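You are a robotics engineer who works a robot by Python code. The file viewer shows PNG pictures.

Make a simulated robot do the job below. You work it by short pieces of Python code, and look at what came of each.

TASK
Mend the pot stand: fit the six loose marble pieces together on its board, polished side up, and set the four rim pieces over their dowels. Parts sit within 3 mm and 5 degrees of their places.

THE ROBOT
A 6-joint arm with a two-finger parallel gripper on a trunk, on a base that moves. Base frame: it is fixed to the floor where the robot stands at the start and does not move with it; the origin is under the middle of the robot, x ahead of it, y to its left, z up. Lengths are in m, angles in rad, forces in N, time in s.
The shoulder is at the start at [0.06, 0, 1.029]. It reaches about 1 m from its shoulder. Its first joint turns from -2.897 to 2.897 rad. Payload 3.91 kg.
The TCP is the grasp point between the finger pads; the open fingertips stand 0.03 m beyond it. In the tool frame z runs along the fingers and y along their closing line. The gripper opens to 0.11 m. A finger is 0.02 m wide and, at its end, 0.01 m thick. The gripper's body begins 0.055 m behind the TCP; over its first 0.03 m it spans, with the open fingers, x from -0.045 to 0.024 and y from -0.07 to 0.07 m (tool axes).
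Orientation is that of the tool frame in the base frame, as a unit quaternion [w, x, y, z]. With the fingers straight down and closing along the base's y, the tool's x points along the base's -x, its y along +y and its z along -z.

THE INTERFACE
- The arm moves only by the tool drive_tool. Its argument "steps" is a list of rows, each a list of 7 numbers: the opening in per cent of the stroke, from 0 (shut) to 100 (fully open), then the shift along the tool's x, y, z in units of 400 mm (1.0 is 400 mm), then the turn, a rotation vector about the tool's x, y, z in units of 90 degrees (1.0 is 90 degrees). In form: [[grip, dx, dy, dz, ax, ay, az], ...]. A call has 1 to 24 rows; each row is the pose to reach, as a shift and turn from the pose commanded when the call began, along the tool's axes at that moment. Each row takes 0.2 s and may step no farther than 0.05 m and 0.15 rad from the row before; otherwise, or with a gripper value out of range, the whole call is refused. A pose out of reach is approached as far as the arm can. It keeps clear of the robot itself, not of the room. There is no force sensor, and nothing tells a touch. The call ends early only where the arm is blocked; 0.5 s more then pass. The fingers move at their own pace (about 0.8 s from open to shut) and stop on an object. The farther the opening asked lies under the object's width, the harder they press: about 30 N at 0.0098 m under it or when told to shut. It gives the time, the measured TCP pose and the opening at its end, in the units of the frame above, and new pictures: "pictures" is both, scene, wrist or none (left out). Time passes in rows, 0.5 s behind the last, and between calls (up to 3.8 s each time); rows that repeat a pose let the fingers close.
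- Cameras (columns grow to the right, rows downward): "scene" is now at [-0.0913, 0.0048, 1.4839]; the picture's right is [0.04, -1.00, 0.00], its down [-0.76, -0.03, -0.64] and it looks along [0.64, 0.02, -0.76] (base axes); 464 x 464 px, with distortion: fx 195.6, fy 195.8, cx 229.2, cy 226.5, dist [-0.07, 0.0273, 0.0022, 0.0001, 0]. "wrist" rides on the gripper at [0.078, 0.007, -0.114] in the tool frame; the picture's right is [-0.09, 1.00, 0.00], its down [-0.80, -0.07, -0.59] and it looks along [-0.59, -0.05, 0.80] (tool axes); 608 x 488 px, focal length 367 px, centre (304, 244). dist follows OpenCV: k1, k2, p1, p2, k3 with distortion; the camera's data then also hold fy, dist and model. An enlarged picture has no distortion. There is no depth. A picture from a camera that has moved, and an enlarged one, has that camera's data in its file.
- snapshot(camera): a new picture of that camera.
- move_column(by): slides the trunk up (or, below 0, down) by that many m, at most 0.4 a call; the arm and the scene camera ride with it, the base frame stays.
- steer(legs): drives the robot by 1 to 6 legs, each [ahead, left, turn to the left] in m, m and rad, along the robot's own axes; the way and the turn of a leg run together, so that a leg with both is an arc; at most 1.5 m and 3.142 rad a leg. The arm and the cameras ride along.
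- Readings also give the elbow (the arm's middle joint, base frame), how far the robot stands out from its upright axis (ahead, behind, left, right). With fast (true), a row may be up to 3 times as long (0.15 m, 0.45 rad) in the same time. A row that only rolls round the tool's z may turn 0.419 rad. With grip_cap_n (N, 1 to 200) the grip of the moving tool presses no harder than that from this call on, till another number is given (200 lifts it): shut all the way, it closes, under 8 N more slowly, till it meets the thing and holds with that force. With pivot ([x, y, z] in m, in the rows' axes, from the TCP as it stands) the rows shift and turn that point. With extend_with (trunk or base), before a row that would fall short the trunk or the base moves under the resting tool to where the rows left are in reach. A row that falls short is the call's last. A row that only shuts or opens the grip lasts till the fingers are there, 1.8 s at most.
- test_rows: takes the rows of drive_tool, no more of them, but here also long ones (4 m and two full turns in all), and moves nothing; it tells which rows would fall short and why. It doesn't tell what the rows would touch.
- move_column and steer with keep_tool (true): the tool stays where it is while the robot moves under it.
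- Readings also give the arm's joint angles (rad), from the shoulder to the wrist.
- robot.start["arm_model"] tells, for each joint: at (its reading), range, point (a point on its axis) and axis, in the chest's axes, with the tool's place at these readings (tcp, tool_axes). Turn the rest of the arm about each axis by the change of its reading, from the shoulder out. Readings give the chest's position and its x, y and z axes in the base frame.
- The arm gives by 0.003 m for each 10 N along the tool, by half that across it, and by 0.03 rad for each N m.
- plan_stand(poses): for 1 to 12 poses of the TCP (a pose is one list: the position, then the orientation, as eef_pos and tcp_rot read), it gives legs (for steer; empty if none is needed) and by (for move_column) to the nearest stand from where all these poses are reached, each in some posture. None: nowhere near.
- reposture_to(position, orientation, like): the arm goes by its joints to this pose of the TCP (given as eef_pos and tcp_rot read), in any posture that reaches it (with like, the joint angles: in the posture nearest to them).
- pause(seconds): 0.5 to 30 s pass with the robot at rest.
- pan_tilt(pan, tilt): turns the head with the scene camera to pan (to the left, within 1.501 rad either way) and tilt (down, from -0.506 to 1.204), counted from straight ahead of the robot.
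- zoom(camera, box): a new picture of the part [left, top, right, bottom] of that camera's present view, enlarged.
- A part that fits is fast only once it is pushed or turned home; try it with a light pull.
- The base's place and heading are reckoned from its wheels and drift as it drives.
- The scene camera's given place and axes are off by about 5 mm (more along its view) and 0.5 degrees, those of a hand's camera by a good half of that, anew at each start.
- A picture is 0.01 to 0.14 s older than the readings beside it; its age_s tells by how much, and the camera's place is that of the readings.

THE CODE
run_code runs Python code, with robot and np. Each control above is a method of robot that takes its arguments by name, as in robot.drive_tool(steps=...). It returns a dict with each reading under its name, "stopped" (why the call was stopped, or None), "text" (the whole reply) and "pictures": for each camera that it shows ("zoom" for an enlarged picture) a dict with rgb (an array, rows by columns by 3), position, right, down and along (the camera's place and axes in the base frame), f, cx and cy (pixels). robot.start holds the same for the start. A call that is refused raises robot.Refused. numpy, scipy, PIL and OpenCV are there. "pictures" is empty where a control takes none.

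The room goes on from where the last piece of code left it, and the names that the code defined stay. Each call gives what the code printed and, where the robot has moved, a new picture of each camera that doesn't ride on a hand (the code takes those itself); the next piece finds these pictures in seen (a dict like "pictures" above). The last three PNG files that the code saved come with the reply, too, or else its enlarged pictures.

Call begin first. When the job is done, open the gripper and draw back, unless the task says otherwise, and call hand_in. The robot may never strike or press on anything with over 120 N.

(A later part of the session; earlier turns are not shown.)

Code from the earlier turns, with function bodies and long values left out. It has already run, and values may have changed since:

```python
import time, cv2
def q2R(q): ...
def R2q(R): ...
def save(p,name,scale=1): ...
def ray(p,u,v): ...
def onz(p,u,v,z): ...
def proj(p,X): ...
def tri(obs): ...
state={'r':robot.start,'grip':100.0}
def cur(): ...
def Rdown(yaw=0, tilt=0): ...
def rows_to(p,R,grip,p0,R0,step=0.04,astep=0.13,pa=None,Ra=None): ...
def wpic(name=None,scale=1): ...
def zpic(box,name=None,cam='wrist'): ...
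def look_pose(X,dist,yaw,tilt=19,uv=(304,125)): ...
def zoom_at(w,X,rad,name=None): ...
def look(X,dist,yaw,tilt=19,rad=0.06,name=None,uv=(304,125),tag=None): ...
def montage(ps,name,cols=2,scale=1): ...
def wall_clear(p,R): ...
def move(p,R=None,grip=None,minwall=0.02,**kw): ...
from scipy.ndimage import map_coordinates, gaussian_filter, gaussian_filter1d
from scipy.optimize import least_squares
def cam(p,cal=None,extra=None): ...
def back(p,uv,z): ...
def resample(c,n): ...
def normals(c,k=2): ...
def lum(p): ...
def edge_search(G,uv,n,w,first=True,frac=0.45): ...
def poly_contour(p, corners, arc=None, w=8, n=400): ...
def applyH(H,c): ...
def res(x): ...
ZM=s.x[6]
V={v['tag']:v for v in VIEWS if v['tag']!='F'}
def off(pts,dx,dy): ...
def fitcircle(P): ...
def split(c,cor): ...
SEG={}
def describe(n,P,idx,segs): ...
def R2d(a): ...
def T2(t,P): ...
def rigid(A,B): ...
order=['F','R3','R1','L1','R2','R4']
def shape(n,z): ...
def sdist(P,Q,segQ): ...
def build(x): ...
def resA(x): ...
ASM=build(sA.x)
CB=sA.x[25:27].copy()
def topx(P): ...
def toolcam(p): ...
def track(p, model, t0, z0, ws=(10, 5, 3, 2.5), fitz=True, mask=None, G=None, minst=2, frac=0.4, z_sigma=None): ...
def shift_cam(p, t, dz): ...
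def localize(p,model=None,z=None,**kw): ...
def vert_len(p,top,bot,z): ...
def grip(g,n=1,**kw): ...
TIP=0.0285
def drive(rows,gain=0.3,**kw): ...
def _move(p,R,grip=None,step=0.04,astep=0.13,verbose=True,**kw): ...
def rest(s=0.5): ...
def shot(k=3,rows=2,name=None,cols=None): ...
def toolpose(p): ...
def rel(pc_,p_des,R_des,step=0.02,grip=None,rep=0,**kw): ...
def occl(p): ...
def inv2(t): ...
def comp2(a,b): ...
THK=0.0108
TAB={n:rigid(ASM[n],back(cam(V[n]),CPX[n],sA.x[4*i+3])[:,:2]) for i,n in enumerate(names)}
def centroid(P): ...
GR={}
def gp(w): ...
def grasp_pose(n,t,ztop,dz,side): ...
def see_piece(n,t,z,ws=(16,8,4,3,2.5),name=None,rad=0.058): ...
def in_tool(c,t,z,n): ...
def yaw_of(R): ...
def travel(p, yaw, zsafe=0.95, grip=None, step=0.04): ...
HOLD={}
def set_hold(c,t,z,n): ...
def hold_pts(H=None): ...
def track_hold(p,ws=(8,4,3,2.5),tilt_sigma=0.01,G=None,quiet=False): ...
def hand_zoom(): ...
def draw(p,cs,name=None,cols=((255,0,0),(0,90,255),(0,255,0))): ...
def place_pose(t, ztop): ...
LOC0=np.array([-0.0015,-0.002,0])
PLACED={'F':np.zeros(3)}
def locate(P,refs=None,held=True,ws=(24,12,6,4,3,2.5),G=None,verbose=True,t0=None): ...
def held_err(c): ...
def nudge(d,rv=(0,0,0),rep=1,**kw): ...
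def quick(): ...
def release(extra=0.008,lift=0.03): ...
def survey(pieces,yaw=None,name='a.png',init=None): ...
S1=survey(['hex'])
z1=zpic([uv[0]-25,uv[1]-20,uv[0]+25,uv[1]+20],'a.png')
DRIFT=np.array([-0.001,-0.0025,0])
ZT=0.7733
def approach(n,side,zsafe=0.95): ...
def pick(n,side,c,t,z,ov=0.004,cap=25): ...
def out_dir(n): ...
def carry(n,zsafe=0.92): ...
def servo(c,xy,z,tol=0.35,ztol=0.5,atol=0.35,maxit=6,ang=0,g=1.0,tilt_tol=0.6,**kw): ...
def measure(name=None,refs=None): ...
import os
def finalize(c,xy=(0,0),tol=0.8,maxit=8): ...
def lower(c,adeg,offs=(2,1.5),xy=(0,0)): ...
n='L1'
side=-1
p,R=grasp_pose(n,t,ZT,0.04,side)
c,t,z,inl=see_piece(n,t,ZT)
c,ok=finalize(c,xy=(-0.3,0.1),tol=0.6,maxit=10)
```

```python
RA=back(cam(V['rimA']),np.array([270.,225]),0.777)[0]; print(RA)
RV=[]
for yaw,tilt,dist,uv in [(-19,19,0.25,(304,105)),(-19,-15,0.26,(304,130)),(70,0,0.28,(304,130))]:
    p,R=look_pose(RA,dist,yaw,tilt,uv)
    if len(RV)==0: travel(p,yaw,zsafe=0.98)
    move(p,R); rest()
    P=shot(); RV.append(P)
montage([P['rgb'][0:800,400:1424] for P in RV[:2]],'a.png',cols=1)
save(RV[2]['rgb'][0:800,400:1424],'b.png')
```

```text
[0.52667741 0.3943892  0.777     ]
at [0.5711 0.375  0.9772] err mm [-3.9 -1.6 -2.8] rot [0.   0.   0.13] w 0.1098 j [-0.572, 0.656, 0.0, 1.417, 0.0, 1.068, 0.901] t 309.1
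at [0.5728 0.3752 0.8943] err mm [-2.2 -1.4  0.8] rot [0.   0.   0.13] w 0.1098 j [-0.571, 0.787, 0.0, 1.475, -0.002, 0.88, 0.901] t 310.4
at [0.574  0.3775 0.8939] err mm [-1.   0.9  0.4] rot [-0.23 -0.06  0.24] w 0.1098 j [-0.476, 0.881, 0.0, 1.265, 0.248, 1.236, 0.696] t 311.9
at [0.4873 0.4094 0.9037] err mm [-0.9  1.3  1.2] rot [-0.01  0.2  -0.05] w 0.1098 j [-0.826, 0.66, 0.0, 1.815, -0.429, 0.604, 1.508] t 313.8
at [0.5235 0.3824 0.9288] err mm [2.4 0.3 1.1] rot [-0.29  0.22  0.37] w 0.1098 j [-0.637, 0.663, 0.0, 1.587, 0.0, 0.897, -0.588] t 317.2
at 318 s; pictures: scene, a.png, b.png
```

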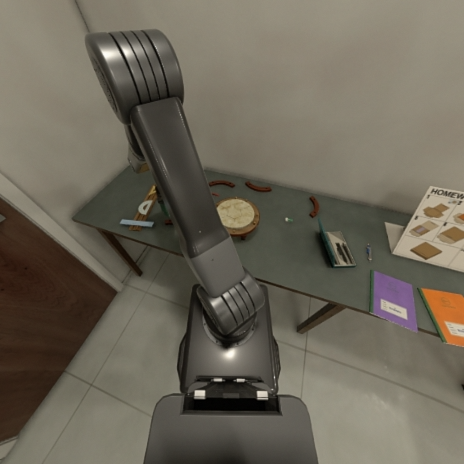

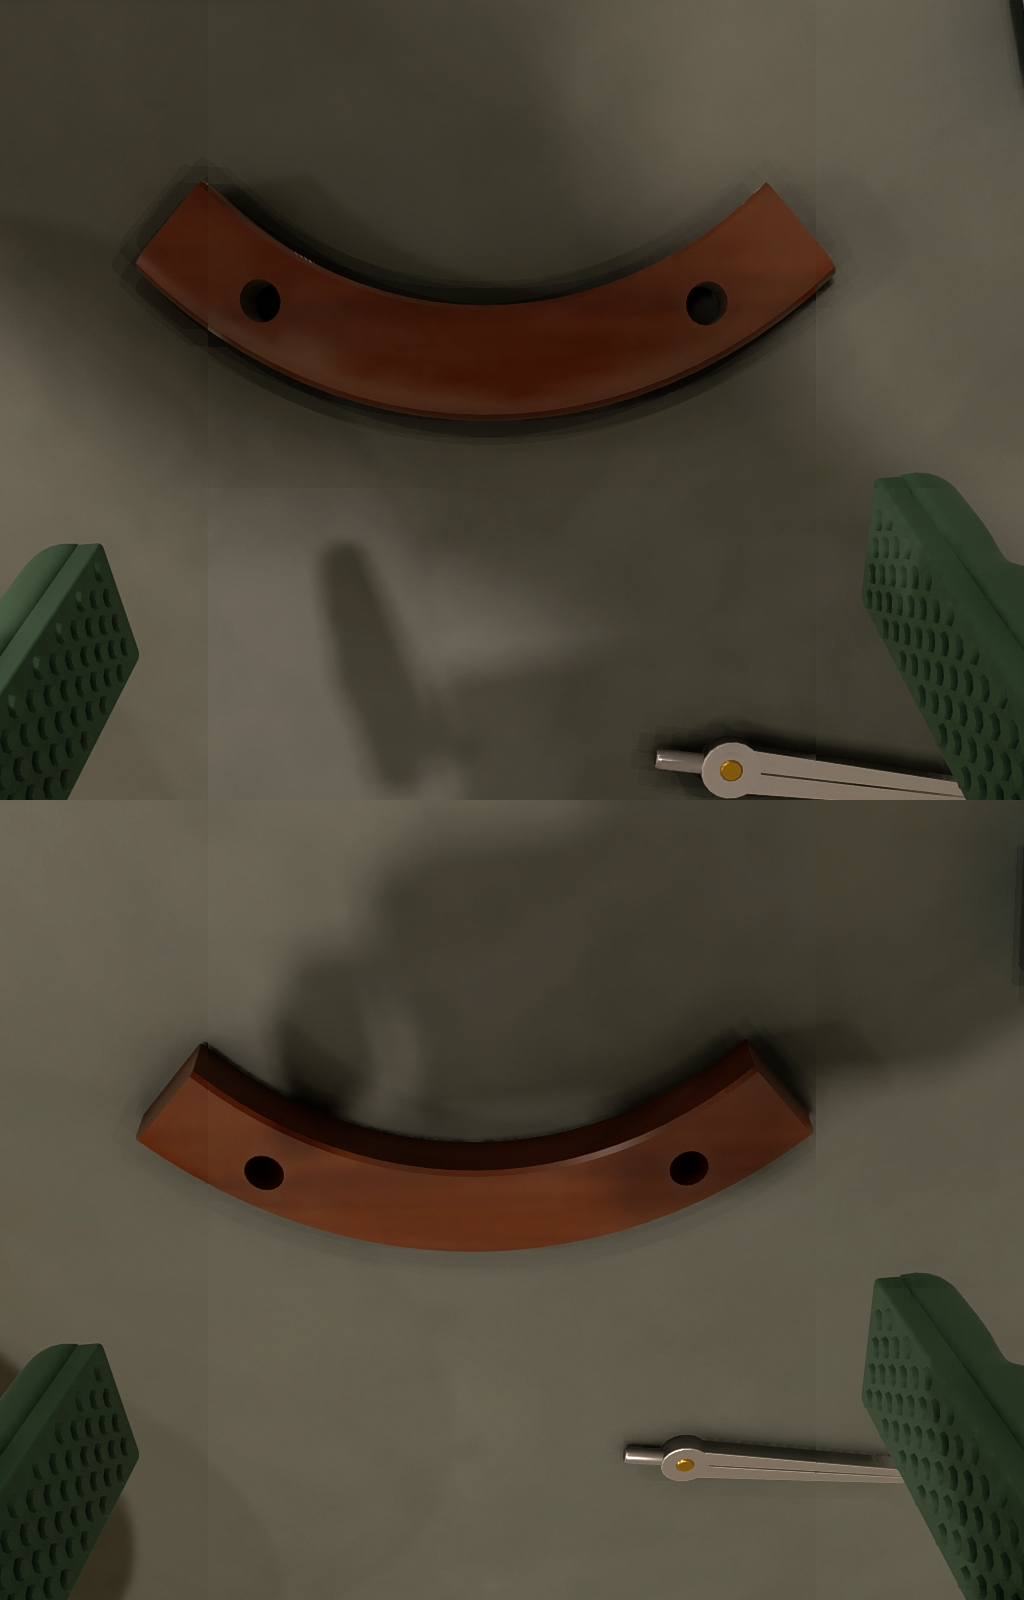

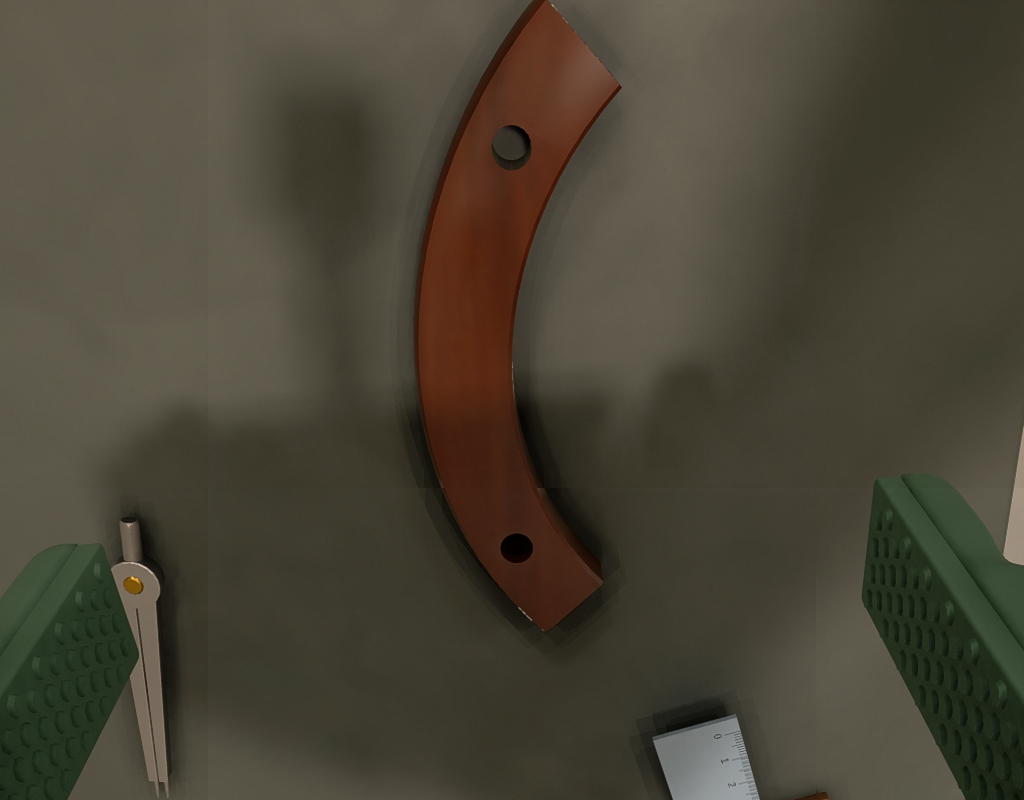

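```python
def redness(p):
    a=p['rgb'].astype(float); return gaussian_filter(np.log(a[...,0]+8)*60,0.7)
def fit_hole(c,xy,z,r0=0.0044,ws=(8,4,2.5),G=None,m=None):
    G=redness(c) if G is None else G
    th=np.linspace(0,2*np.pi,72,endpoint=False); U=np.stack([np.cos(th),np.sin(th)],1)
    x=np.r_[xy,r0]; Pf=lambda y:np.c_[y[:2]+U*y[2],np.full(72,z)]
    for w in ws:
        cc=proj(c,Pf(x)); nn=-normals(cc); o,st=edge_search(G,cc,nn,w,frac=0.5); ok=st>1.5
        if m is not None: ok&=m(cc)
        tgt=cc+nn*o[:,None]
        s=least_squares(lambda y:np.sum((proj(c,Pf(y))-tgt)*nn,1)[ok],x,x_scale=1e-3,loss='cauchy',f_scale=max(0.3,w/6)); x=s.x
    return x,np.mean(abs(s.fun)<0.6)*ok.mean()
hp_=[[(660,300),(1106,303)],[(664,372),(1089,368)],[(911,147),(916,548)]]
obs=[[],[]]
for P,hs in zip(RV,hp_):
    c=cam(P); xs=[]
    for i,h in enumerate(hs):
        x,inl=fit_hole(c,back(c,np.array(h,float),0.776)[0,:2],0.776); xs.append(x); obs[i].append((c,*proj(c,np.r_[x[:2],0.776])[0]))
        print(x.round(5),round(inl,2))
    print(' spacing',np.linalg.norm(xs[0][:2]-xs[1][:2]), 'z for 97 mm',c['position'][2]-(c['position'][2]-0.776)*0.097/np.linalg.norm(xs[0][:2]-xs[1][:2]))
H0,H1=tri(obs[0]),tri(obs[1]); print(H0,H1)
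ZR=(H0[0][2]+H1[0][2])/2
c=cam(RV[0])
inner=back(c,np.array([(604,183),(700,258),(800,297),(885,305),(1000,290),(1100,242),(1166,184)],float),ZR-0.001)[:,:2]
outer=back(c,np.array([(536,265),(610,332),(750,399),(885,421),(1000,407),(1130,355),(1235,271)],float),ZR-0.001)[:,:2]
print(fitcircle(inner),fitcircle(outer))
c=cam(RV[1]); print('height',vert_len(c,(594,276),(604,243),ZR),vert_len(c,(1157,274),(1146,240),ZR))
big=cv2.resize(RV[1]['rgb'][220:400,520:700],None,fx=5,fy=5,interpolation=cv2.INTER_CUBIC); save(np.clip(big*2.0,0,255).astype('u1'),'a.png')
```

```text
[0.5044  0.34881 0.00432] 0.97
[0.54393 0.43693 0.00434] 0.96
 spacing 0.0965793975912341 z for 97 mm 0.7748929699331187
[0.50206 0.34816 0.00431] 1.0
[0.54145 0.43627 0.00433] 1.0
 spacing 0.09650989178705571 z for 97 mm 0.7748789833867532
[0.5036  0.34812 0.00438] 0.94
[0.5434  0.43671 0.00433] 1.0
 spacing 0.09712355870376913 z for 97 mm 0.7763445838281626
(array([0.5036088 , 0.34799342, 0.773929  ]), [np.float64(0.000602609406878055), np.float64(0.0009538566534334788), np.float64(0.00040932836579153805)]) (array([0.54354599, 0.43692461, 0.77408231]), [np.float64(0.00047890257742972146), np.float64(0.001054694582373494), np.float64(0.0006375469595648644)])
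(array([0.44731903, 0.42763039]), np.float64(0.08525970764493987)) (array([0.4501163 , 0.42641991]), np.float64(0.10626752799820643))
height 0.013963271168504376 0.014631266105176732
at 318 s; pictures: a.png
```

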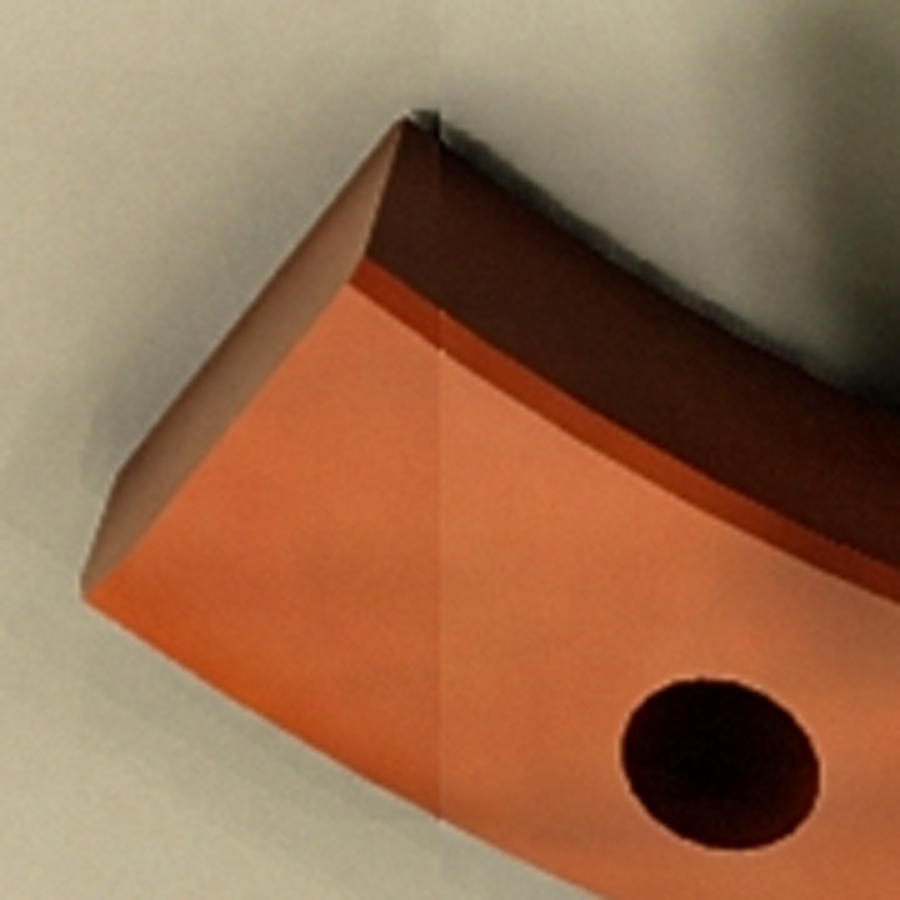

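```python
RD=0.0970
def rim_from_holes(c,hs,z0,G=None,m=None):
    G=redness(c) if G is None else G
    xs=[fit_hole(c,h,z0,G=G,m=m) for h in hs]; a,b=xs[0][0],xs[1][0]
    k=RD/np.linalg.norm(a[:2]-b[:2]); o=c['position']
    A=o+(np.r_[a[:2],z0]-o)*k; B=o+(np.r_[b[:2],z0]-o)*k
    return A,B,[round(x[1],2) for x in xs],(a[2]*k,b[2]*k)
def rim_centre(A,B,out):
    d=(B-A)[:2]; nrm=np.array([d[1],-d[0]])/np.linalg.norm(d)
    if nrm@out<0: nrm=-nrm
    return (A+B)[:2]/2-nrm*RD*np.cos(np.radians(30)),nrm
c=cam(RV[1]); A,B,inl,rr=rim_from_holes(c,[back(c,np.array(h,float),0.7752)[0,:2] for h in hp_[1]],0.7752)
C,nr=rim_centre(A,B,np.array([1,-0.3])); zt=A[2]; print(zt,rr)
def pol(X): d=X[:2]-C; return round(np.linalg.norm(d)*1000,2),round(np.degrees(np.arctan2(np.cross(nr,d),nr@d)),2)
print('top inner',pol(back(c,np.array([589.8,276.6]),zt)[0]),'top outer',pol(back(c,np.array([537,339.4]),zt)[0]))
for h in(0.012,0.013,0.014,0.015): print(h,'bottom inner',pol(back(c,np.array([600.8,243.6]),zt-h)[0]),'bottom outer',pol(back(c,np.array([542.4,317]),zt-h)[0]),'mid',pol(back(c,np.array([875,342.]),zt-h)[0]))
for h in(0.0005,0.001,0.0015): print(h,'chamfer',pol(back(c,np.array([593.2,271.2]),zt-h)[0]))
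c=cam(RV[0]); A,B,inl,rr=rim_from_holes(c,[back(c,np.array(h,float),0.7752)[0,:2] for h in hp_[0]],0.7752)
C,nr=rim_centre(A,B,np.array([1,-0.3])); zt=A[2]
rs=np.arange(0.080,0.114,0.00025); 
for a in(-12,0,12):
    u=R2d(np.radians(a))@nr; uv=proj(c,np.c_[C+rs[:,None]*u,np.full(len(rs),zt-0.001)])
    I=map_coordinates(c['rgb'][...,0].astype(float),[uv[:,1],uv[:,0]],order=1)
    print(a,[(round(r*1000,2),int(i)) for r,i in zip(rs,I) if 0.0835<r<0.0868 or 0.1068<r<0.1102])
print('dowel dia',(364-243)/z1['f']*((np.r_[CB+0.097*np.array([np.cos(np.radians(147)),np.sin(np.radians(147))]),ZM-0.005]-S1['position'])@S1['along']))
save(RV[0],'a.png',0.2)
```

```text
0.7748789833999916 (np.float64(0.004331042279714633), np.float64(0.004353084458363042))
top inner (np.float64(85.5), np.float64(-44.64)) top outer (np.float64(106.23), np.float64(-44.84))
0.012 bottom inner (np.float64(84.32), np.float64(-44.76)) bottom outer (np.float64(108.45), np.float64(-44.76)) mid (np.float64(84.2), np.float64(-0.28))
0.013 bottom inner (np.float64(84.87), np.float64(-44.64)) bottom outer (np.float64(109.1), np.float64(-44.67)) mid (np.float64(84.82), np.float64(-0.28))
0.014 bottom inner (np.float64(85.42), np.float64(-44.52)) bottom outer (np.float64(109.75), np.float64(-44.58)) mid (np.float64(85.43), np.float64(-0.28))
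0.015 bottom inner (np.float64(85.97), np.float64(-44.41)) bottom outer (np.float64(110.41), np.float64(-44.49)) mid (np.float64(86.05), np.float64(-0.29))
0.0005 chamfer (np.float64(84.26), np.float64(-44.67))
0.001 chamfer (np.float64(84.55), np.float64(-44.61))
0.0015 chamfer (np.float64(84.84), np.float64(-44.54))
-12 [(np.float64(83.75), 11), (np.float64(84.0), 12), (np.float64(84.25), 13), (np.float64(84.5), 27), (np.float64(84.75), 51), (np.float64(85.0), 52), (np.float64(85.25), 53), (np.float64(85.5), 51), (np.float64(85.75), 51), (np.float64(86.0), 52), (np.float64(86.25), 53), (np.float64(86.5), 52), (np.float64(86.75), 53), (np.float64(107.0), 70), (np.float64(107.25), 69), (np.float64(107.5), 56), (np.float64(107.75), 49), (np.float64(108.0), 47), (np.float64(108.25), 46), (np.float64(108.5), 44), (np.float64(108.75), 32), (np.float64(109.0), 18), (np.float64(109.25), 17), (np.float64(109.5), 18), (np.float64(109.75), 19), (np.float64(110.0), 24)]
0 [(np.float64(83.75), 16), (np.float64(84.0), 15), (np.float64(84.25), 17), (np.float64(84.5), 29), (np.float64(84.75), 47), (np.float64(85.0), 52), (np.float64(85.25), 54), (np.float64(85.5), 54), (np.float64(85.75), 53), (np.float64(86.0), 54), (np.float64(86.25), 54), (np.float64(86.5), 56), (np.float64(86.75), 57), (np.float64(107.0), 65), (np.float64(107.25), 64), (np.float64(107.5), 53), (np.float64(107.75), 41), (np.float64(108.0), 41), (np.float64(108.25), 42), (np.float64(108.5), 42), (np.float64(108.75), 41), (np.float64(109.0), 29), (np.float64(109.25), 25), (np.float64(109.5), 25), (np.float64(109.75), 25), (np.float64(110.0), 26)]
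12 [(np.float64(83.75), 16), (np.float64(84.0), 15), (np.float64(84.25), 15), (np.float64(84.5), 28), (np.float64(84.75), 48), (np.float64(85.0), 51), (np.float64(85.25), 51), (np.float64(85.5), 53), (np.float64(85.75), 54), (np.float64(86.0), 55), (np.float64(86.25), 55), (np.float64(86.5), 56), (np.float64(86.75), 57), (np.float64(107.0), 67), (np.float64(107.25), 66), (np.float64(107.5), 53), (np.float64(107.75), 44), (np.float64(108.0), 44), (np.float64(108.25), 43), (np.float64(108.5), 43), (np.float64(108.75), 38), (np.float64(109.0), 19), (np.float64(109.25), 16), (np.float64(109.5), 15), (np.float64(109.75), 19), (np.float64(110.0), 25)]
dowel dia 0.0089793079631897
at 318 s; pictures: a.png
```

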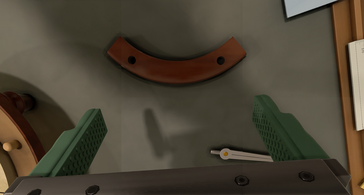

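```python
def udir(a): return np.array([np.cos(np.radians(a)),np.sin(np.radians(a))])
def push_look(k,a,refs):
    P=shot(); G=gaussian_filter(lum(P),0.7); c=locate(P,refs,held=False,G=G,verbose=False)
    assert c['ninl']>0.6*c['nall']
    t,z,inl,uv=track(c,ASM[k],PLACED[k],ZM,ws=(8,4,3,2.5,2),G=G,mask=occl(P),z_sigma=0.0002); PLACED[k]=t
    pt,Rt=toolpose(c); tip=pt+Rt@np.array([0.010,0,TIP]); d=tip[:2]-CB
    mc=centroid(ASM[k]); rr=np.linalg.norm(T2(t,ASM[k])[SEG[k][1][2]]-CB,axis=1)
    print('finger r',round(d@udir(a)*1000,2),'lat',round(d@udir(a+90)*1000,2),'z',round((tip[2]-ZM)*1000,2),'|',k,((T2(t,mc[None])[0]-mc)*1000).round(2),np.degrees(t[2]).round(2),'arc r',(rr[[2,len(rr)//2,-3]]*1000).round(2),'inl',round(inl,2))
    c['ov']=draw(P,[uv,c['uv']]); return c,np.array([d@udir(a),d@udir(a+90),tip[2]-ZM])*1000,rr.max()*1000
def push_in(k,a,refs):
    p=np.r_[CB+LOC0[:2]+udir(a)*0.099,ZM+TIP+0.012]
    travel(p,a,grip=0)
    c,f,rm=push_look(k,a,refs)
    nudge(np.r_[udir(a)*(88-f[0])-udir(a+90)*f[1],-9]); c,f,rm=push_look(k,a,refs)
    assert f[0]>86
    nudge(np.r_[udir(a)*(87-f[0])-udir(a+90)*f[1],-5-f[2]]); c,f,rm=push_look(k,a,refs)
    for i in range(8):
        if rm<84.0: break
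        st=max(0.5,min(1.5,f[0]-84.3))
        nudge(np.r_[-udir(a)*st,0]); c,f,rm=push_look(k,a,refs)
    save(c['ov'],'a.png',0.5)
    nudge(np.r_[udir(a)*3,0]); nudge((0,0,20))
push_in('R1',104,['R3','R2','hex','L1'])
```

```text
at [0.5032 0.224  0.9508] err mm [-1.4 -3.5  0.8] rot [ 0.34 -0.12  0.06] w 0.0537 j [-0.339, 0.501, 0.0, 1.789, 0.003, 0.848, -1.478] t 320.1
at [0.5061 0.2281 0.8904] err mm [ 1.5  0.6 -0.9] rot [ 0.09 -0.07  0.06] w 0.0056 j [-0.346, 0.63, 0.0, 1.822, 0.0, 0.686, -1.468] t 321.2
finger r 88.41 lat -0.42 z 11.92 | R1 [-0.63  0.6 ] 0.04 arc r [84.47 84.27 83.85] inl 0.96
finger r 87.88 lat 0.1 z 3.14 | R1 [-0.63  0.6 ] 0.02 arc r [84.48 84.27 83.84] inl 0.98
finger r 88.01 lat 0.53 z -4.54 | R1 [-0.63  0.6 ] 0.0 arc r [84.49 84.28 83.84] inl 0.99
finger r 87.87 lat 0.5 z -4.98 | R1 [-0.63  0.61] 0.0 arc r [84.5  84.28 83.84] inl 0.99
finger r 87.02 lat -0.19 z -4.52 | R1 [-0.63  0.6 ] 0.01 arc r [84.49 84.28 83.84] inl 0.99
finger r 84.43 lat -0.35 z -4.37 | R1 [-0.64  0.6 ] -0.0 arc r [84.5  84.27 83.82] inl 0.91
finger r 84.43 lat -0.32 z -4.39 | R1 [-0.64  0.6 ] -0.0 arc r [84.5  84.27 83.83] inl 0.9
finger r 83.21 lat -0.75 z -4.62 | R1 [-0.21 -0.29] 0.55 arc r [83.23 83.41 83.57] inl 0.9
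at 334 s; pictures: scene, a.png
```

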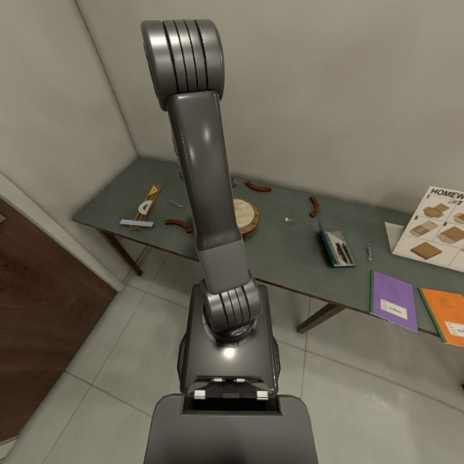

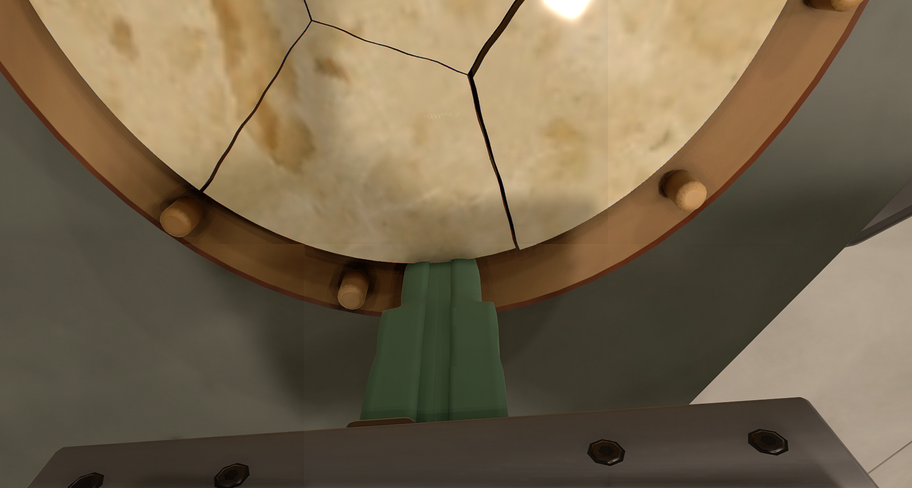

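```python
push_in('L1',162,['R1','R2','hex','R4'])
os.rename('a.png','b.png')
S=survey(['hex','R3','R4','R1','R2','L1'],yaw=100)
```

```text
at [0.4343 0.1608 0.9483] err mm [-0.1 -1.2 -1.7] rot [ 0.    0.   -0.06] w 0.0 j [-0.23, 0.374, 0.0, 2.002, -0.002, 0.768, -2.595] t 337.1
at [0.4353 0.1619 0.8892] err mm [ 0.9 -0.1 -2.1] rot [ 0.02  0.11 -0.19] w 0.0 j [-0.23, 0.527, 0.0, 2.047, 0.0, 0.569, -2.594] t 338.1
finger r 90.01 lat -0.1 z 10.66 | L1 [-0.89  0.12] 0.13 arc r [84.45 84.5  84.22] inl 0.99
finger r 88.24 lat -0.15 z 2.59 | L1 [-0.89  0.12] 0.14 arc r [84.45 84.51 84.23] inl 0.99
finger r 87.18 lat -0.35 z -5.72 | L1 [-0.89  0.12] 0.12 arc r [84.46 84.51 84.22] inl 0.98
finger r 85.81 lat 0.52 z -4.84 | L1 [-0.89  0.13] 0.11 arc r [84.46 84.51 84.22] inl 0.94
finger r 84.18 lat -0.26 z -5.42 | L1 [-0.59  0.09] 0.34 arc r [84.04 84.23 84.16] inl 0.88
finger r 84.21 lat 0.64 z -4.84 | L1 [-0.53  0.04] 0.48 arc r [83.91 84.15 84.15] inl 0.89
finger r 83.4 lat 0.63 z -5.47 | L1 [ 0.01 -0.08] 0.92 arc r [83.15 83.62 84.  ] inl 0.88
finger r 82.93 lat 0.28 z -5.68 | L1 [ 0.36 -0.12] 1.05 arc r [82.73 83.29 83.85] inl 0.83
at [0.5297 0.1113 1.0091] err mm [-2.2 -2.  -0.6] rot [ 0.09 -0.07 -0.02] w 0.1098 j [-0.061, 0.438, 0.0, 1.665, 0.0, 1.035, -1.681] t 354.2
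loc: shift [-0.13 -2.64] deg -0.01 dz -0.33 inl 401 of 400
hex off mm [0.2  0.22] deg 0.33 dz -0.46 max 0.47 rmax 38.48 inl 0.94
R3 off mm [0.02 0.16] deg -0.29 dz -0.19 max 0.33 rmax 83.93 inl 1.0
R4 off mm [-0.37 -0.05] deg 0.1 dz 0.08 max 0.43 rmax 84.02 inl 0.91
R1 off mm [0.13 0.3 ] deg 0.4 dz -0.47 max 0.6 rmax 84.2 inl 0.99
R2 off mm [-0.07  0.04] deg -0.14 dz -0.14 max 0.18 rmax 83.79 inl 0.94
L1 off mm [0.39 0.18] deg 1.04 dz -0.44 max 1.04 rmax 84.22 inl 0.89
at 355 s; pictures: scene, b.png, a.png
```

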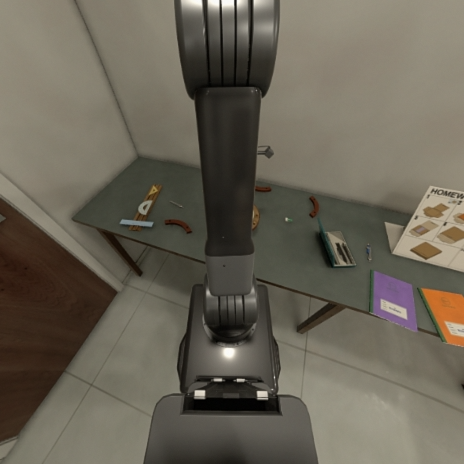

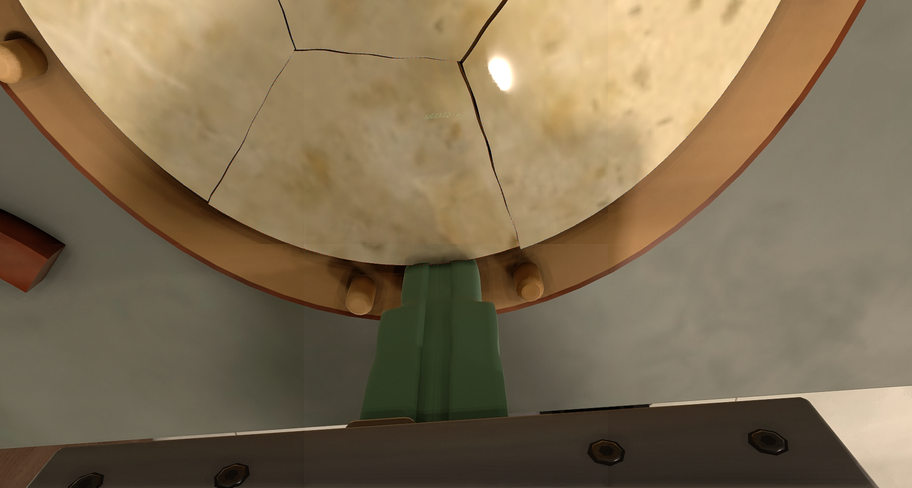

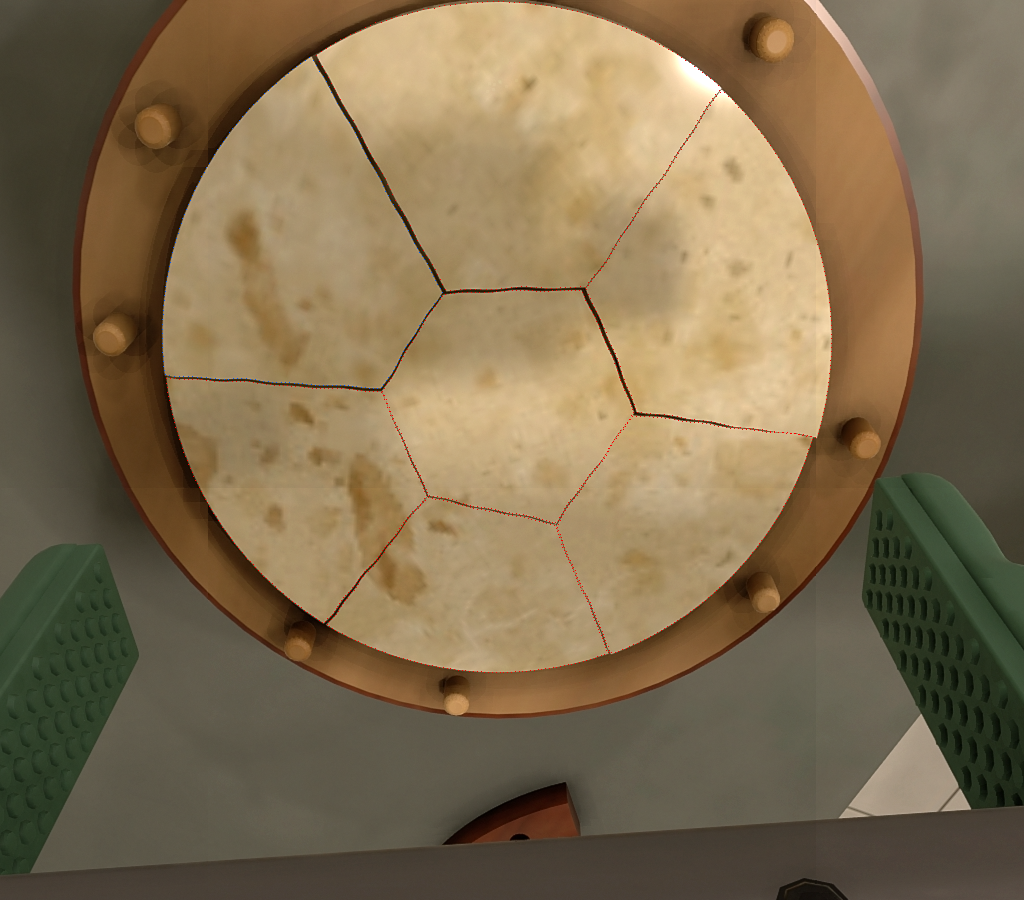

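```python
A0=-3.05
DA=np.array([0,60,90,150,180,240,270,330])+A0
def dowel_xy(a): return CB+RD*udir(a)
def circ(xy,r,z,n=40):
    th=np.linspace(0,2*np.pi,n,endpoint=False); return np.c_[xy[0]+r*np.cos(th),xy[1]+r*np.sin(th),np.full(n,z)]
def like(c,z):
    q=dict(z)
    for k in('position','right','down','along'): q[k]=c[k]
    return q
P=shot(); Sc=locate(P,None,held=False)
ims=[];DZ=[]
for a in DA:
    uv=proj(Sc,np.r_[dowel_xy(a),ZM-0.004])[0]/3
    if uv[1]<5: continue
    v=max(uv[1],16.3)
    z=like(Sc,zpic([uv[0]-20.3,v-16.3,uv[0]+20.3,v+16.3])); DZ.append((a,z))
    im=np.clip(z['rgb']*1.5,0,255).astype('u1')
    for r_,zz in[(0.0025,ZM-0.0015),(0.004,ZM-0.0035),(0.004,ZM-THK)]:
        for u,v in proj(z,circ(dowel_xy(a),r_,zz)): cv2.circle(im,(int(round(u)),int(round(v))),2,(0,255,255),-1)
    cv2.putText(im,'%d'%round(a),(10,40),0,1.2,(255,255,255),2); ims.append(im)
montage(ims,'a.png',cols=4,scale=0.7)
```

```text
loc: shift [-0.12 -2.64] deg 0.02 dz -0.65 inl 2583 of 2728
at 355 s; pictures: a.png
```

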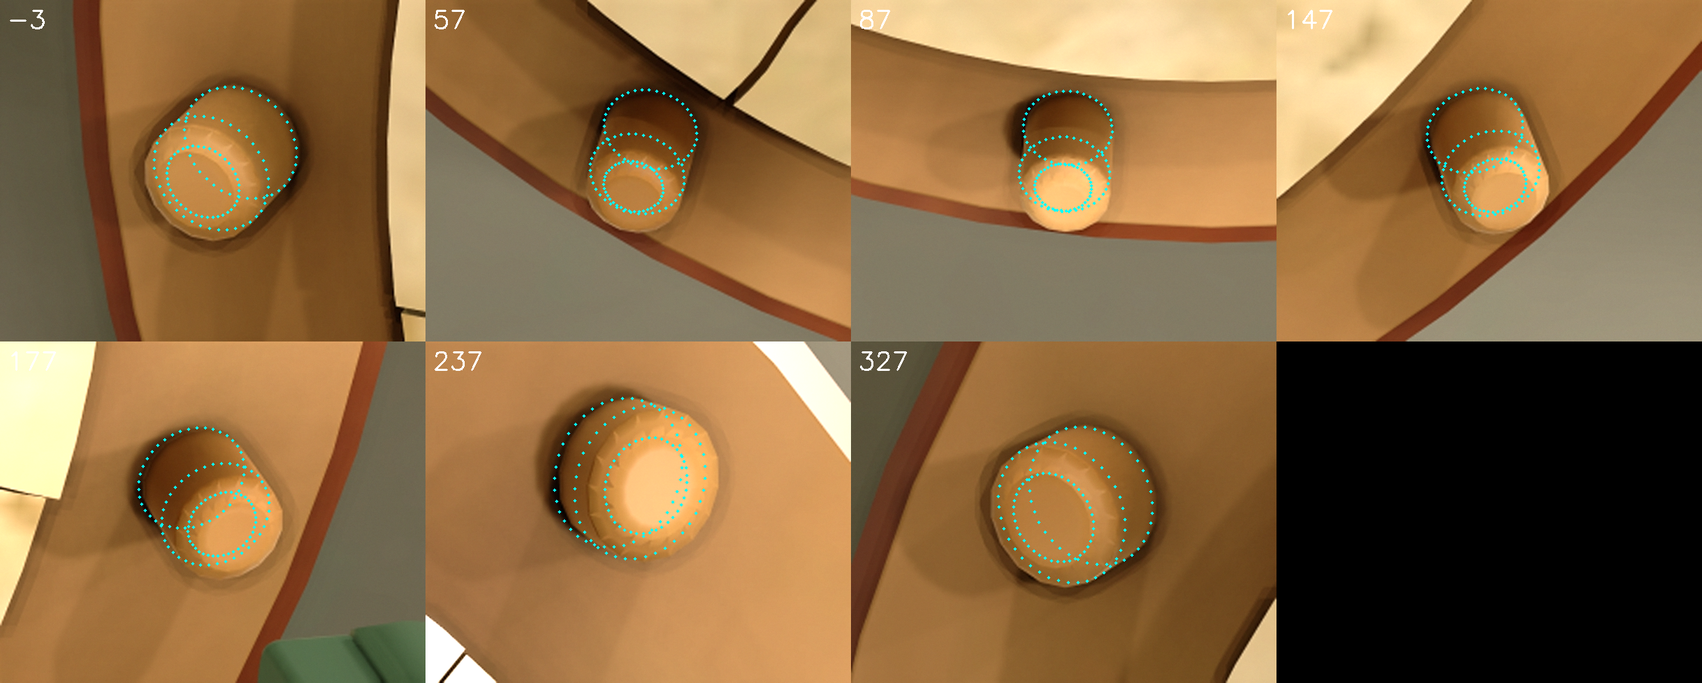

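```python
RH=0.0125; ZRT=0.7752; ZSEAT=ZM-THK+RH
SLOT={'rimA':117+A0+3,'rimB':27+A0+3,'rimC':297+A0+3,'rimD':207+A0+3}
for k,th in SLOT.items():
    aa=np.linspace(-44.7,44.7,120)
    ASM[k]=resample(np.vstack([[CB+0.10875*udir(th+a) for a in aa],[CB+0.08455*udir(th+a) for a in aa[::-1]]]),400)
def rim_holes(k): return np.array([dowel_xy(SLOT[k]-30),dowel_xy(SLOT[k]+30)])
def set_rim_grasp(k,s,offs=10):
    u=udir(SLOT[k]+s*offs); GR[k]=dict(c=CB+u*(0.10875+0.0840)/2,u=u,w=0.10875-0.0840)
def see_rim(k,t,z,P=None,ws=(14,8,4,2.5),name=None):
    P=shot() if P is None else P; c=cam(P); G=redness(P); m=occl(P); hs=T2(t,rim_holes(k))
    xs=[fit_hole(c,h,z,G=G,m=m,ws=ws) for h in hs]; a,b=xs[0][0],xs[1][0]
    kk=RD/np.linalg.norm(a[:2]-b[:2]); o=c['position']
    A=o+(np.r_[a[:2],z]-o)*kk; B=o+(np.r_[b[:2],z]-o)*kk
    t2=rigid(rim_holes(k),np.array([A[:2],B[:2]])); z2=A[2]; inl=min(x[1] for x in xs); mc=centroid(ASM[k])
    print(k,'moved mm',((T2(t2,mc[None])-T2(t,mc[None]))[0]*1000).round(2),'deg',np.degrees(t2[2]-t[2]).round(2),'z',round(z2,4),'inl',[round(x[1],2) for x in xs],'r',(np.array([a[2],b[2]])*kk*1000).round(2))
    c['ov']=draw(P,[np.vstack([proj(c,circ(h,0.00435,z2)) for h in (A,B)]),proj(c,np.c_[T2(t2,ASM[k]),np.full(400,z2-0.001)])],name,cols=((0,255,255),(0,255,0)))
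    return c,t2,z2,inl
def rim_init(k,p,h1,h2,outpx):
    c=cam(p); H=back(c,np.array([h1,h2],float),ZRT)[:,:2]; o=back(c,np.array(outpx,float),ZRT)[0,:2]
    best=min([rigid(rim_holes(k),H),rigid(rim_holes(k),H[::-1])],key=lambda t:np.linalg.norm(T2(t,(CB+RD*udir(SLOT[k]))[None])[0]-o))
    print(k,'spacing',np.linalg.norm(H[0]-H[1]).round(4),'mid',T2(best,(CB+RD*udir(SLOT[k]))[None])[0].round(3),'psi',round((SLOT[k]+np.degrees(best[2])+180)%360-180,1)); return best
TAB['rimA']=rim_init('rimA',V['rimA'],(137,219),(401,219),(270,255))+DRIFT
TAB['rimB']=rim_init('rimB',V['rimB'],(178,260),(428,169),(300,245))+DRIFT
TAB['rimC']=rim_init('rimC',V['rimC'],(179,265),(438,252),(310,222))+DRIFT
TAB['rimD']=rim_init('rimD',V['rimD'],(280,76),(327,346),(272,220))+DRIFT
for k in SLOT:
    for s_ in(1,-1):
        set_rim_grasp(k,s_); p,R=grasp_pose(k,TAB[k],ZRT,-0.005,s_); print(k,s_,p.round(3),'yaw',round((yaw_of(R)+180)%360-180),'wall',round(wall_clear(p,R),3))
n='rimA'; side=-1; set_rim_grasp(n,side)
side=1; set_rim_grasp(n,side)
p,R=grasp_pose(n,TAB[n],ZRT,0.03,side)
travel(p,yaw_of(R),grip=gp(0.048))
c,t,z,inl=see_rim(n,TAB[n],ZRT); in_tool(c,t,z,n); save(c['ov'],'a.png',0.6)
```

```text
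rimA spacing 0.097 mid [0.536 0.389] psi -24.0
rimB spacing 0.0964 mid [0.834 0.205] psi -3.9
rimC spacing 0.097 mid [0.786 0.007] psi 158.6
rimD spacing 0.0972 mid [ 0.652 -0.291] psi -104.2
rimA 1 [0.54  0.403 0.799] yaw 76 wall 0.377
rimA -1 [0.527 0.372 0.799] yaw -124 wall 0.377
rimB 1 [0.832 0.22  0.799] yaw 96 wall 0.039
rimB -1 [0.83  0.186 0.799] yaw -104 wall 0.033
rimC 1 [ 0.78  -0.012  0.799] yaw -101 wall 0.018
rimC -1 [0.793 0.02  0.799] yaw 59 wall 0.012
rimD 1 [ 0.668 -0.295  0.799] yaw -4 wall 0.06
rimD -1 [ 0.635 -0.287  0.799] yaw 156 wall 0.037
at [0.5391 0.4016 0.9477] err mm [-1.1 -1.4 -2.3] rot [0.   0.   0.05] w 0.0476 j [-0.651, 0.67, 0.0, 1.497, 0.002, 0.974, -0.675] t 356.8
at [0.5409 0.4023 0.8342] err mm [ 0.7 -0.7  0.5] rot [0.09 0.07 0.05] w 0.0476 j [-0.651, 0.876, 0.0, 1.543, 0.003, 0.721, -0.677] t 358.3
rimA moved mm [-0.53  0.67] deg -0.07 z 0.775 inl [np.float64(0.97), np.float64(1.0)] r [4.41 4.38]
  grasp point in tool mm [-5.000e-02  8.100e-01  5.853e+01] overlap -30.03 ang -0.2 tilt [-0.05  0.06]
at 359 s; pictures: scene, a.png
```

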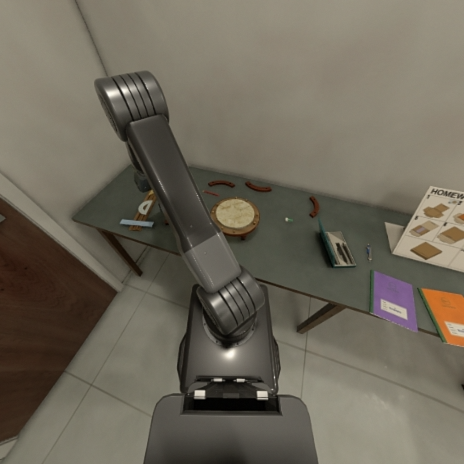

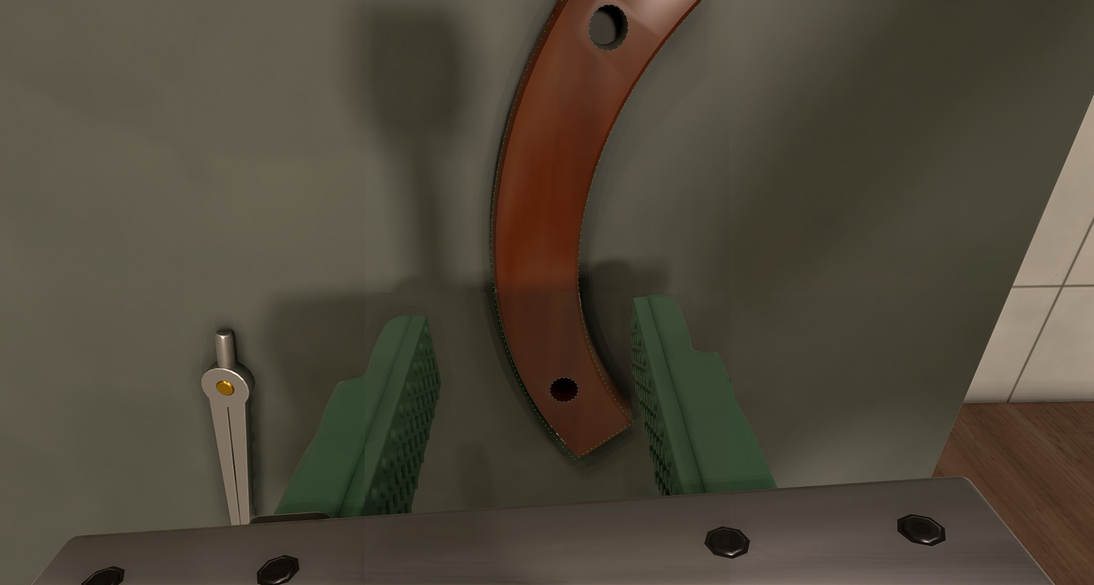

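```python
def rim_hold_holes(H=None):
    H=HOLD if H is None else H
    return np.c_[rim_holes(H['n'])-H['mc'],[0,0]]@H['R'].T+H['p']
def hole_px(P,G=None,ws=(6,3,2)):
    # centres of the held rim's holes as pixels (fit of the projected circle, shift only)
    tc=toolcam(P); G=redness(P) if G is None else G; m=occl(P); out=[]; q=[]
    th=np.linspace(0,2*np.pi,72,endpoint=False)
    for h in rim_hold_holes():
        C3=h+np.c_[0.00436*np.cos(th),0.00436*np.sin(th),0*th]@HOLD['R'].T; c0_=proj(tc,C3); x=np.zeros(2)
        for w in ws:
            cc=c0_+x; nn=-normals(cc); o,st=edge_search(G,cc,nn,w,frac=0.5); ok=(st>1.5)&m(cc); tgt=cc+nn*o[:,None]
            if ok.sum()<8: s=None; break
            s=least_squares(lambda y:np.sum((c0_+y-tgt)*nn,1)[ok],x,loss='cauchy',f_scale=0.4); x=s.x
        out.append(x); q.append(0 if s is None else round(float(np.mean(abs(s.fun)<0.7)*ok.mean()),2))
    return np.array(out),q
def pick_rim(n,side,c,t,z,ov=0.0055,cap=30,**kw):
    rel(c,*grasp_pose(n,t,z,0.004,side),**kw)
    c,t,z,inl=see_rim(n,t,z); X=in_tool(c,t,z,n); assert inl>0.6
    for i in range(5):
        rel(c,*grasp_pose(n,t,z,-ov,side),step=0.004,**kw)
        c,t,z,inl=see_rim(n,t,z); X=in_tool(c,t,z,n); assert inl>0.6
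        if abs(TIP-X[2]-ov)<0.0007 and abs(X[1])<0.0012 and abs(X[0])<0.0015: break
    grip(0,grip_cap_n=cap); rest(); print('width',state['r']['gripper_width'])
    c,t,z,inl=see_rim(n,t,z); X=in_tool(c,t,z,n); assert inl>0.5
    set_hold(c,t,z,n); HOLD['h']=RH; a=c['ov']
    p0,R0=state['cmd']; move(p0+[0,0,0.02],R0,step=0.007,verbose=False,**kw); rest()
    P=shot(); print('hole shift px after lift',*hole_px(P))
    montage([a[:,500:1400],P['rgb'][:,500:1400]],'a.png',scale=0.7)
pick_rim(n,side,c,t,z)
```

```text
rel move mm [ -0.83   0.3  -26.03] deg [-0.06 -0.05 -0.2 ]
rimA moved mm [ 0.2  -0.33] deg 0.0 z 0.7759 inl [np.float64(0.97), np.float64(1.0)] r [4.42 4.4 ]
  grasp point in tool mm [ 1.38 -0.81 33.45] overlap -4.95 ang -0.21 tilt [-0.11  0.09]
rel move mm [  0.4   -1.48 -10.46] deg [-0.09 -0.11 -0.21]
rimA moved mm [ 0.98 -0.98] deg -0.1 z 0.7744 inl [np.float64(0.94), np.float64(1.0)] r [4.42 4.39]
  grasp point in tool mm [-1.11  1.2  22.85] overlap 5.65 ang 0.3 tilt [ 0.24 -0.09]
width 0.0234
rimA moved mm [ 0.86 -0.09] deg 0.42 z 0.7758 inl [np.float64(0.97), np.float64(1.0)] r [4.41 4.4 ]
  grasp point in tool mm [-1.01  0.11 22.81] overlap 5.69 ang 0.65 tilt [ 0.17 -0.15]
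hole shift px after lift [[ 0.13479066  0.26057176]
 [ 0.01440556 -0.021896  ]] [0.65, 1.0]
at 365 s; pictures: scene, a.png
```

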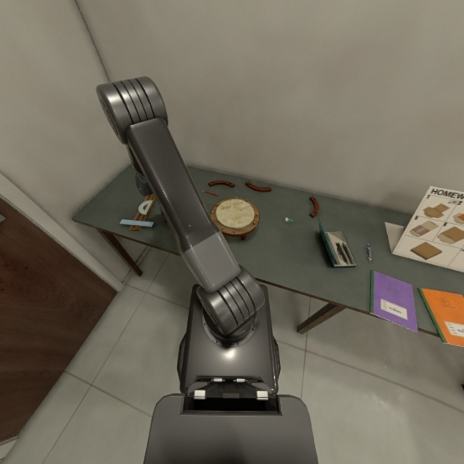

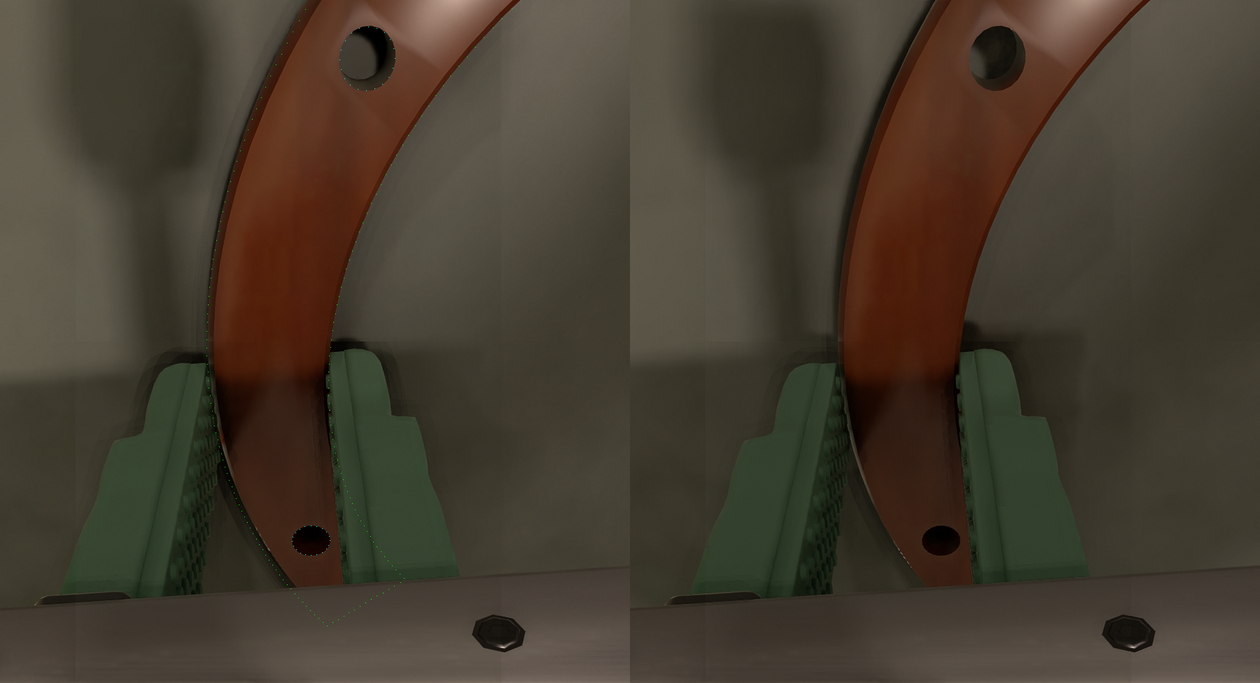

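```python
RIMS={}
def measure_rim(name=None):
    P=shot(); G=gaussian_filter(lum(P),0.7); k=HOLD['n']
    dpx,q=hole_px(P)
    c=locate(P,None,G=G,verbose=False); assert c['ninl']>0.6*c['nall'] and c['ninl']>200,(c['ninl'],c['nall'])
    pt,Rt=toolpose(c); Rp=Rt@HOLD['R']; hb=rim_hold_holes()@Rt.T+pt-Rp[:,2]*RH
    e2=hb[:,:2]-rim_holes(k); u=udir(SLOT[k]); v=udir(SLOT[k]+90)
    W=hold_pts()@Rt.T+pt-Rp[:,2]*RH
    Ms=np.vstack([T2(PLACED[j],ASM[j])[SEG[j][1][2]] for j in order]); ang=np.arctan2(*(Ms-CB).T[::-1]); o_=np.argsort(ang)
    rm=np.interp(np.arctan2(*(W[:,:2]-CB).T[::-1]),ang[o_],np.linalg.norm(Ms-CB,axis=1)[o_],period=2*np.pi)
    gap=(np.linalg.norm(W[:,:2]-CB,axis=1)-rm).min()
    a=np.arctan2(Rp[1,0],Rp[0,0]); e=np.r_[e2.mean(0),hb[:,2].mean()-ZM]
    print('  rim: out',(e2@u*1000).round(2),'along',(e2@v*1000).round(2),'bottom over dowel top',((hb[:,2]-ZM)*1000).round(2),'deg',np.degrees(a).round(2),'marble gap',round(gap*1000,2),'tip',round((pt[2]-TIP-ZM)*1000,2),'| in hand px',dpx.round(1).tolist(),q)
    c['err']=(e,a,{'m':gap*1000}); c['e2']=e2*1000; c['hb']=(hb[:,2]-ZM)*1000; c['dpx']=dpx; c['q']=q; c['tip']=(pt[2]-TIP-ZM)*1000
    c['ov']=draw(P,[np.vstack([proj(c,circ(h,0.004,ZM-0.001)) for h in rim_holes(k)]),c['uv']],name,cols=((0,255,255),(0,90,255))); return c
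def rim_servo(c,out,z,tol=0.4,ztol=0.6,maxit=8,tilt_tol=0.4,first=1.0):
    k=HOLD['n']; u=udir(SLOT[k])
    for i in range(maxit):
        e,a,_=c['err']; d=np.r_[u*out,z]-e*1000
        if np.linalg.norm(c['e2']-u*out,axis=1).max()<tol and abs(d[2])<ztol and abs(c['hb'][0]-c['hb'][1])<0.9: return c,True
        pt,Rt=toolpose(c); nz=(Rt@HOLD['R'])[:,2]; tl=np.degrees(np.cross(nz,[0,0,1.])); da=-np.degrees(a)
        rv=np.r_[tl[:2]*0.8 if np.linalg.norm(tl)>tilt_tol else [0,0],da*0.8 if abs(da)>0.2 else 0]
        arm=Rt@(rim_hold_holes().mean(0)-HOLD['R'][:,2]*RH); d=d*(first if i==0 else 0.7)-np.cross(np.radians(rv),arm)*1000
        print(' nudge',d.round(2),rv.round(2)); nudge(d,rv); c=measure_rim()
    return c,False
def carry_rim(n,zsafe=0.94):
    p,R=place_pose(LOC0+np.r_[udir(SLOT[n])*0.0005,0],ZM+RH+0.012)
    travel(p,yaw_of(R),zsafe=zsafe,step=0.025)
    return measure_rim()
c=carry_rim(n)
c,ok=rim_servo(c,0.4,2.5,tol=0.5,ztol=0.8); print(ok)
save(c['ov'],'a.png')
```

```text
at [0.4711 0.2109 0.9398] err mm [-0.   1.4 -0.2] rot [-0.14  0.07  0.17] w 0.0234 j [-0.339, 0.464, 0.0, 1.895, -0.002, 0.78, 2.847] t 374.5
at [0.4719 0.2107 0.8995] err mm [0.8 1.2 1.4] rot [-0.11 -0.04  0.17] w 0.0234 j [-0.335, 0.562, 0.0, 1.925, -0.002, 0.654, 2.843] t 375.4
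  rim: out [2.22 1.83] along [-0.69 -0.69] bottom over dowel top [13.02 13.13] deg 0.23 marble gap 2.14 tip 19.84 | in hand px [[-0.5, -1.5], [0.1, -0.2]] [0.33, 1.0]
 nudge [  0.13  -1.7  -10.57] [ 0.    0.   -0.19]
Traceback (most recent call last):
  File "code56", line 32, in <module>
    c,ok=rim_servo(c,0.4,2.5,tol=0.5,ztol=0.8); print(ok)
         ~~~~~~~~~^^^^^^^^^^^^^^^^^^^^^^^^^^^^
  File "code56", line 25, in rim_servo
    print(' nudge',d.round(2),rv.round(2)); nudge(d,rv); c=measure_rim()
                                                           ~~~~~~~~~~~^^
  File "code56", line 6, in measure_rim
    c=locate(P,None,G=G,verbose=False); assert c['ninl']>0.6*c['nall'] and c['ninl']>200,(c['ninl'],c['nall'])
                                               ^^^^^^^^^^^^^^^^^^^^^^^^^^^^^^^^^^^^^^^^^
AssertionError: (763, 1439)
at 377 s; pictures: scene, 1394_zoom.png, 1395_zoom.png, 1396_zoom.png
```

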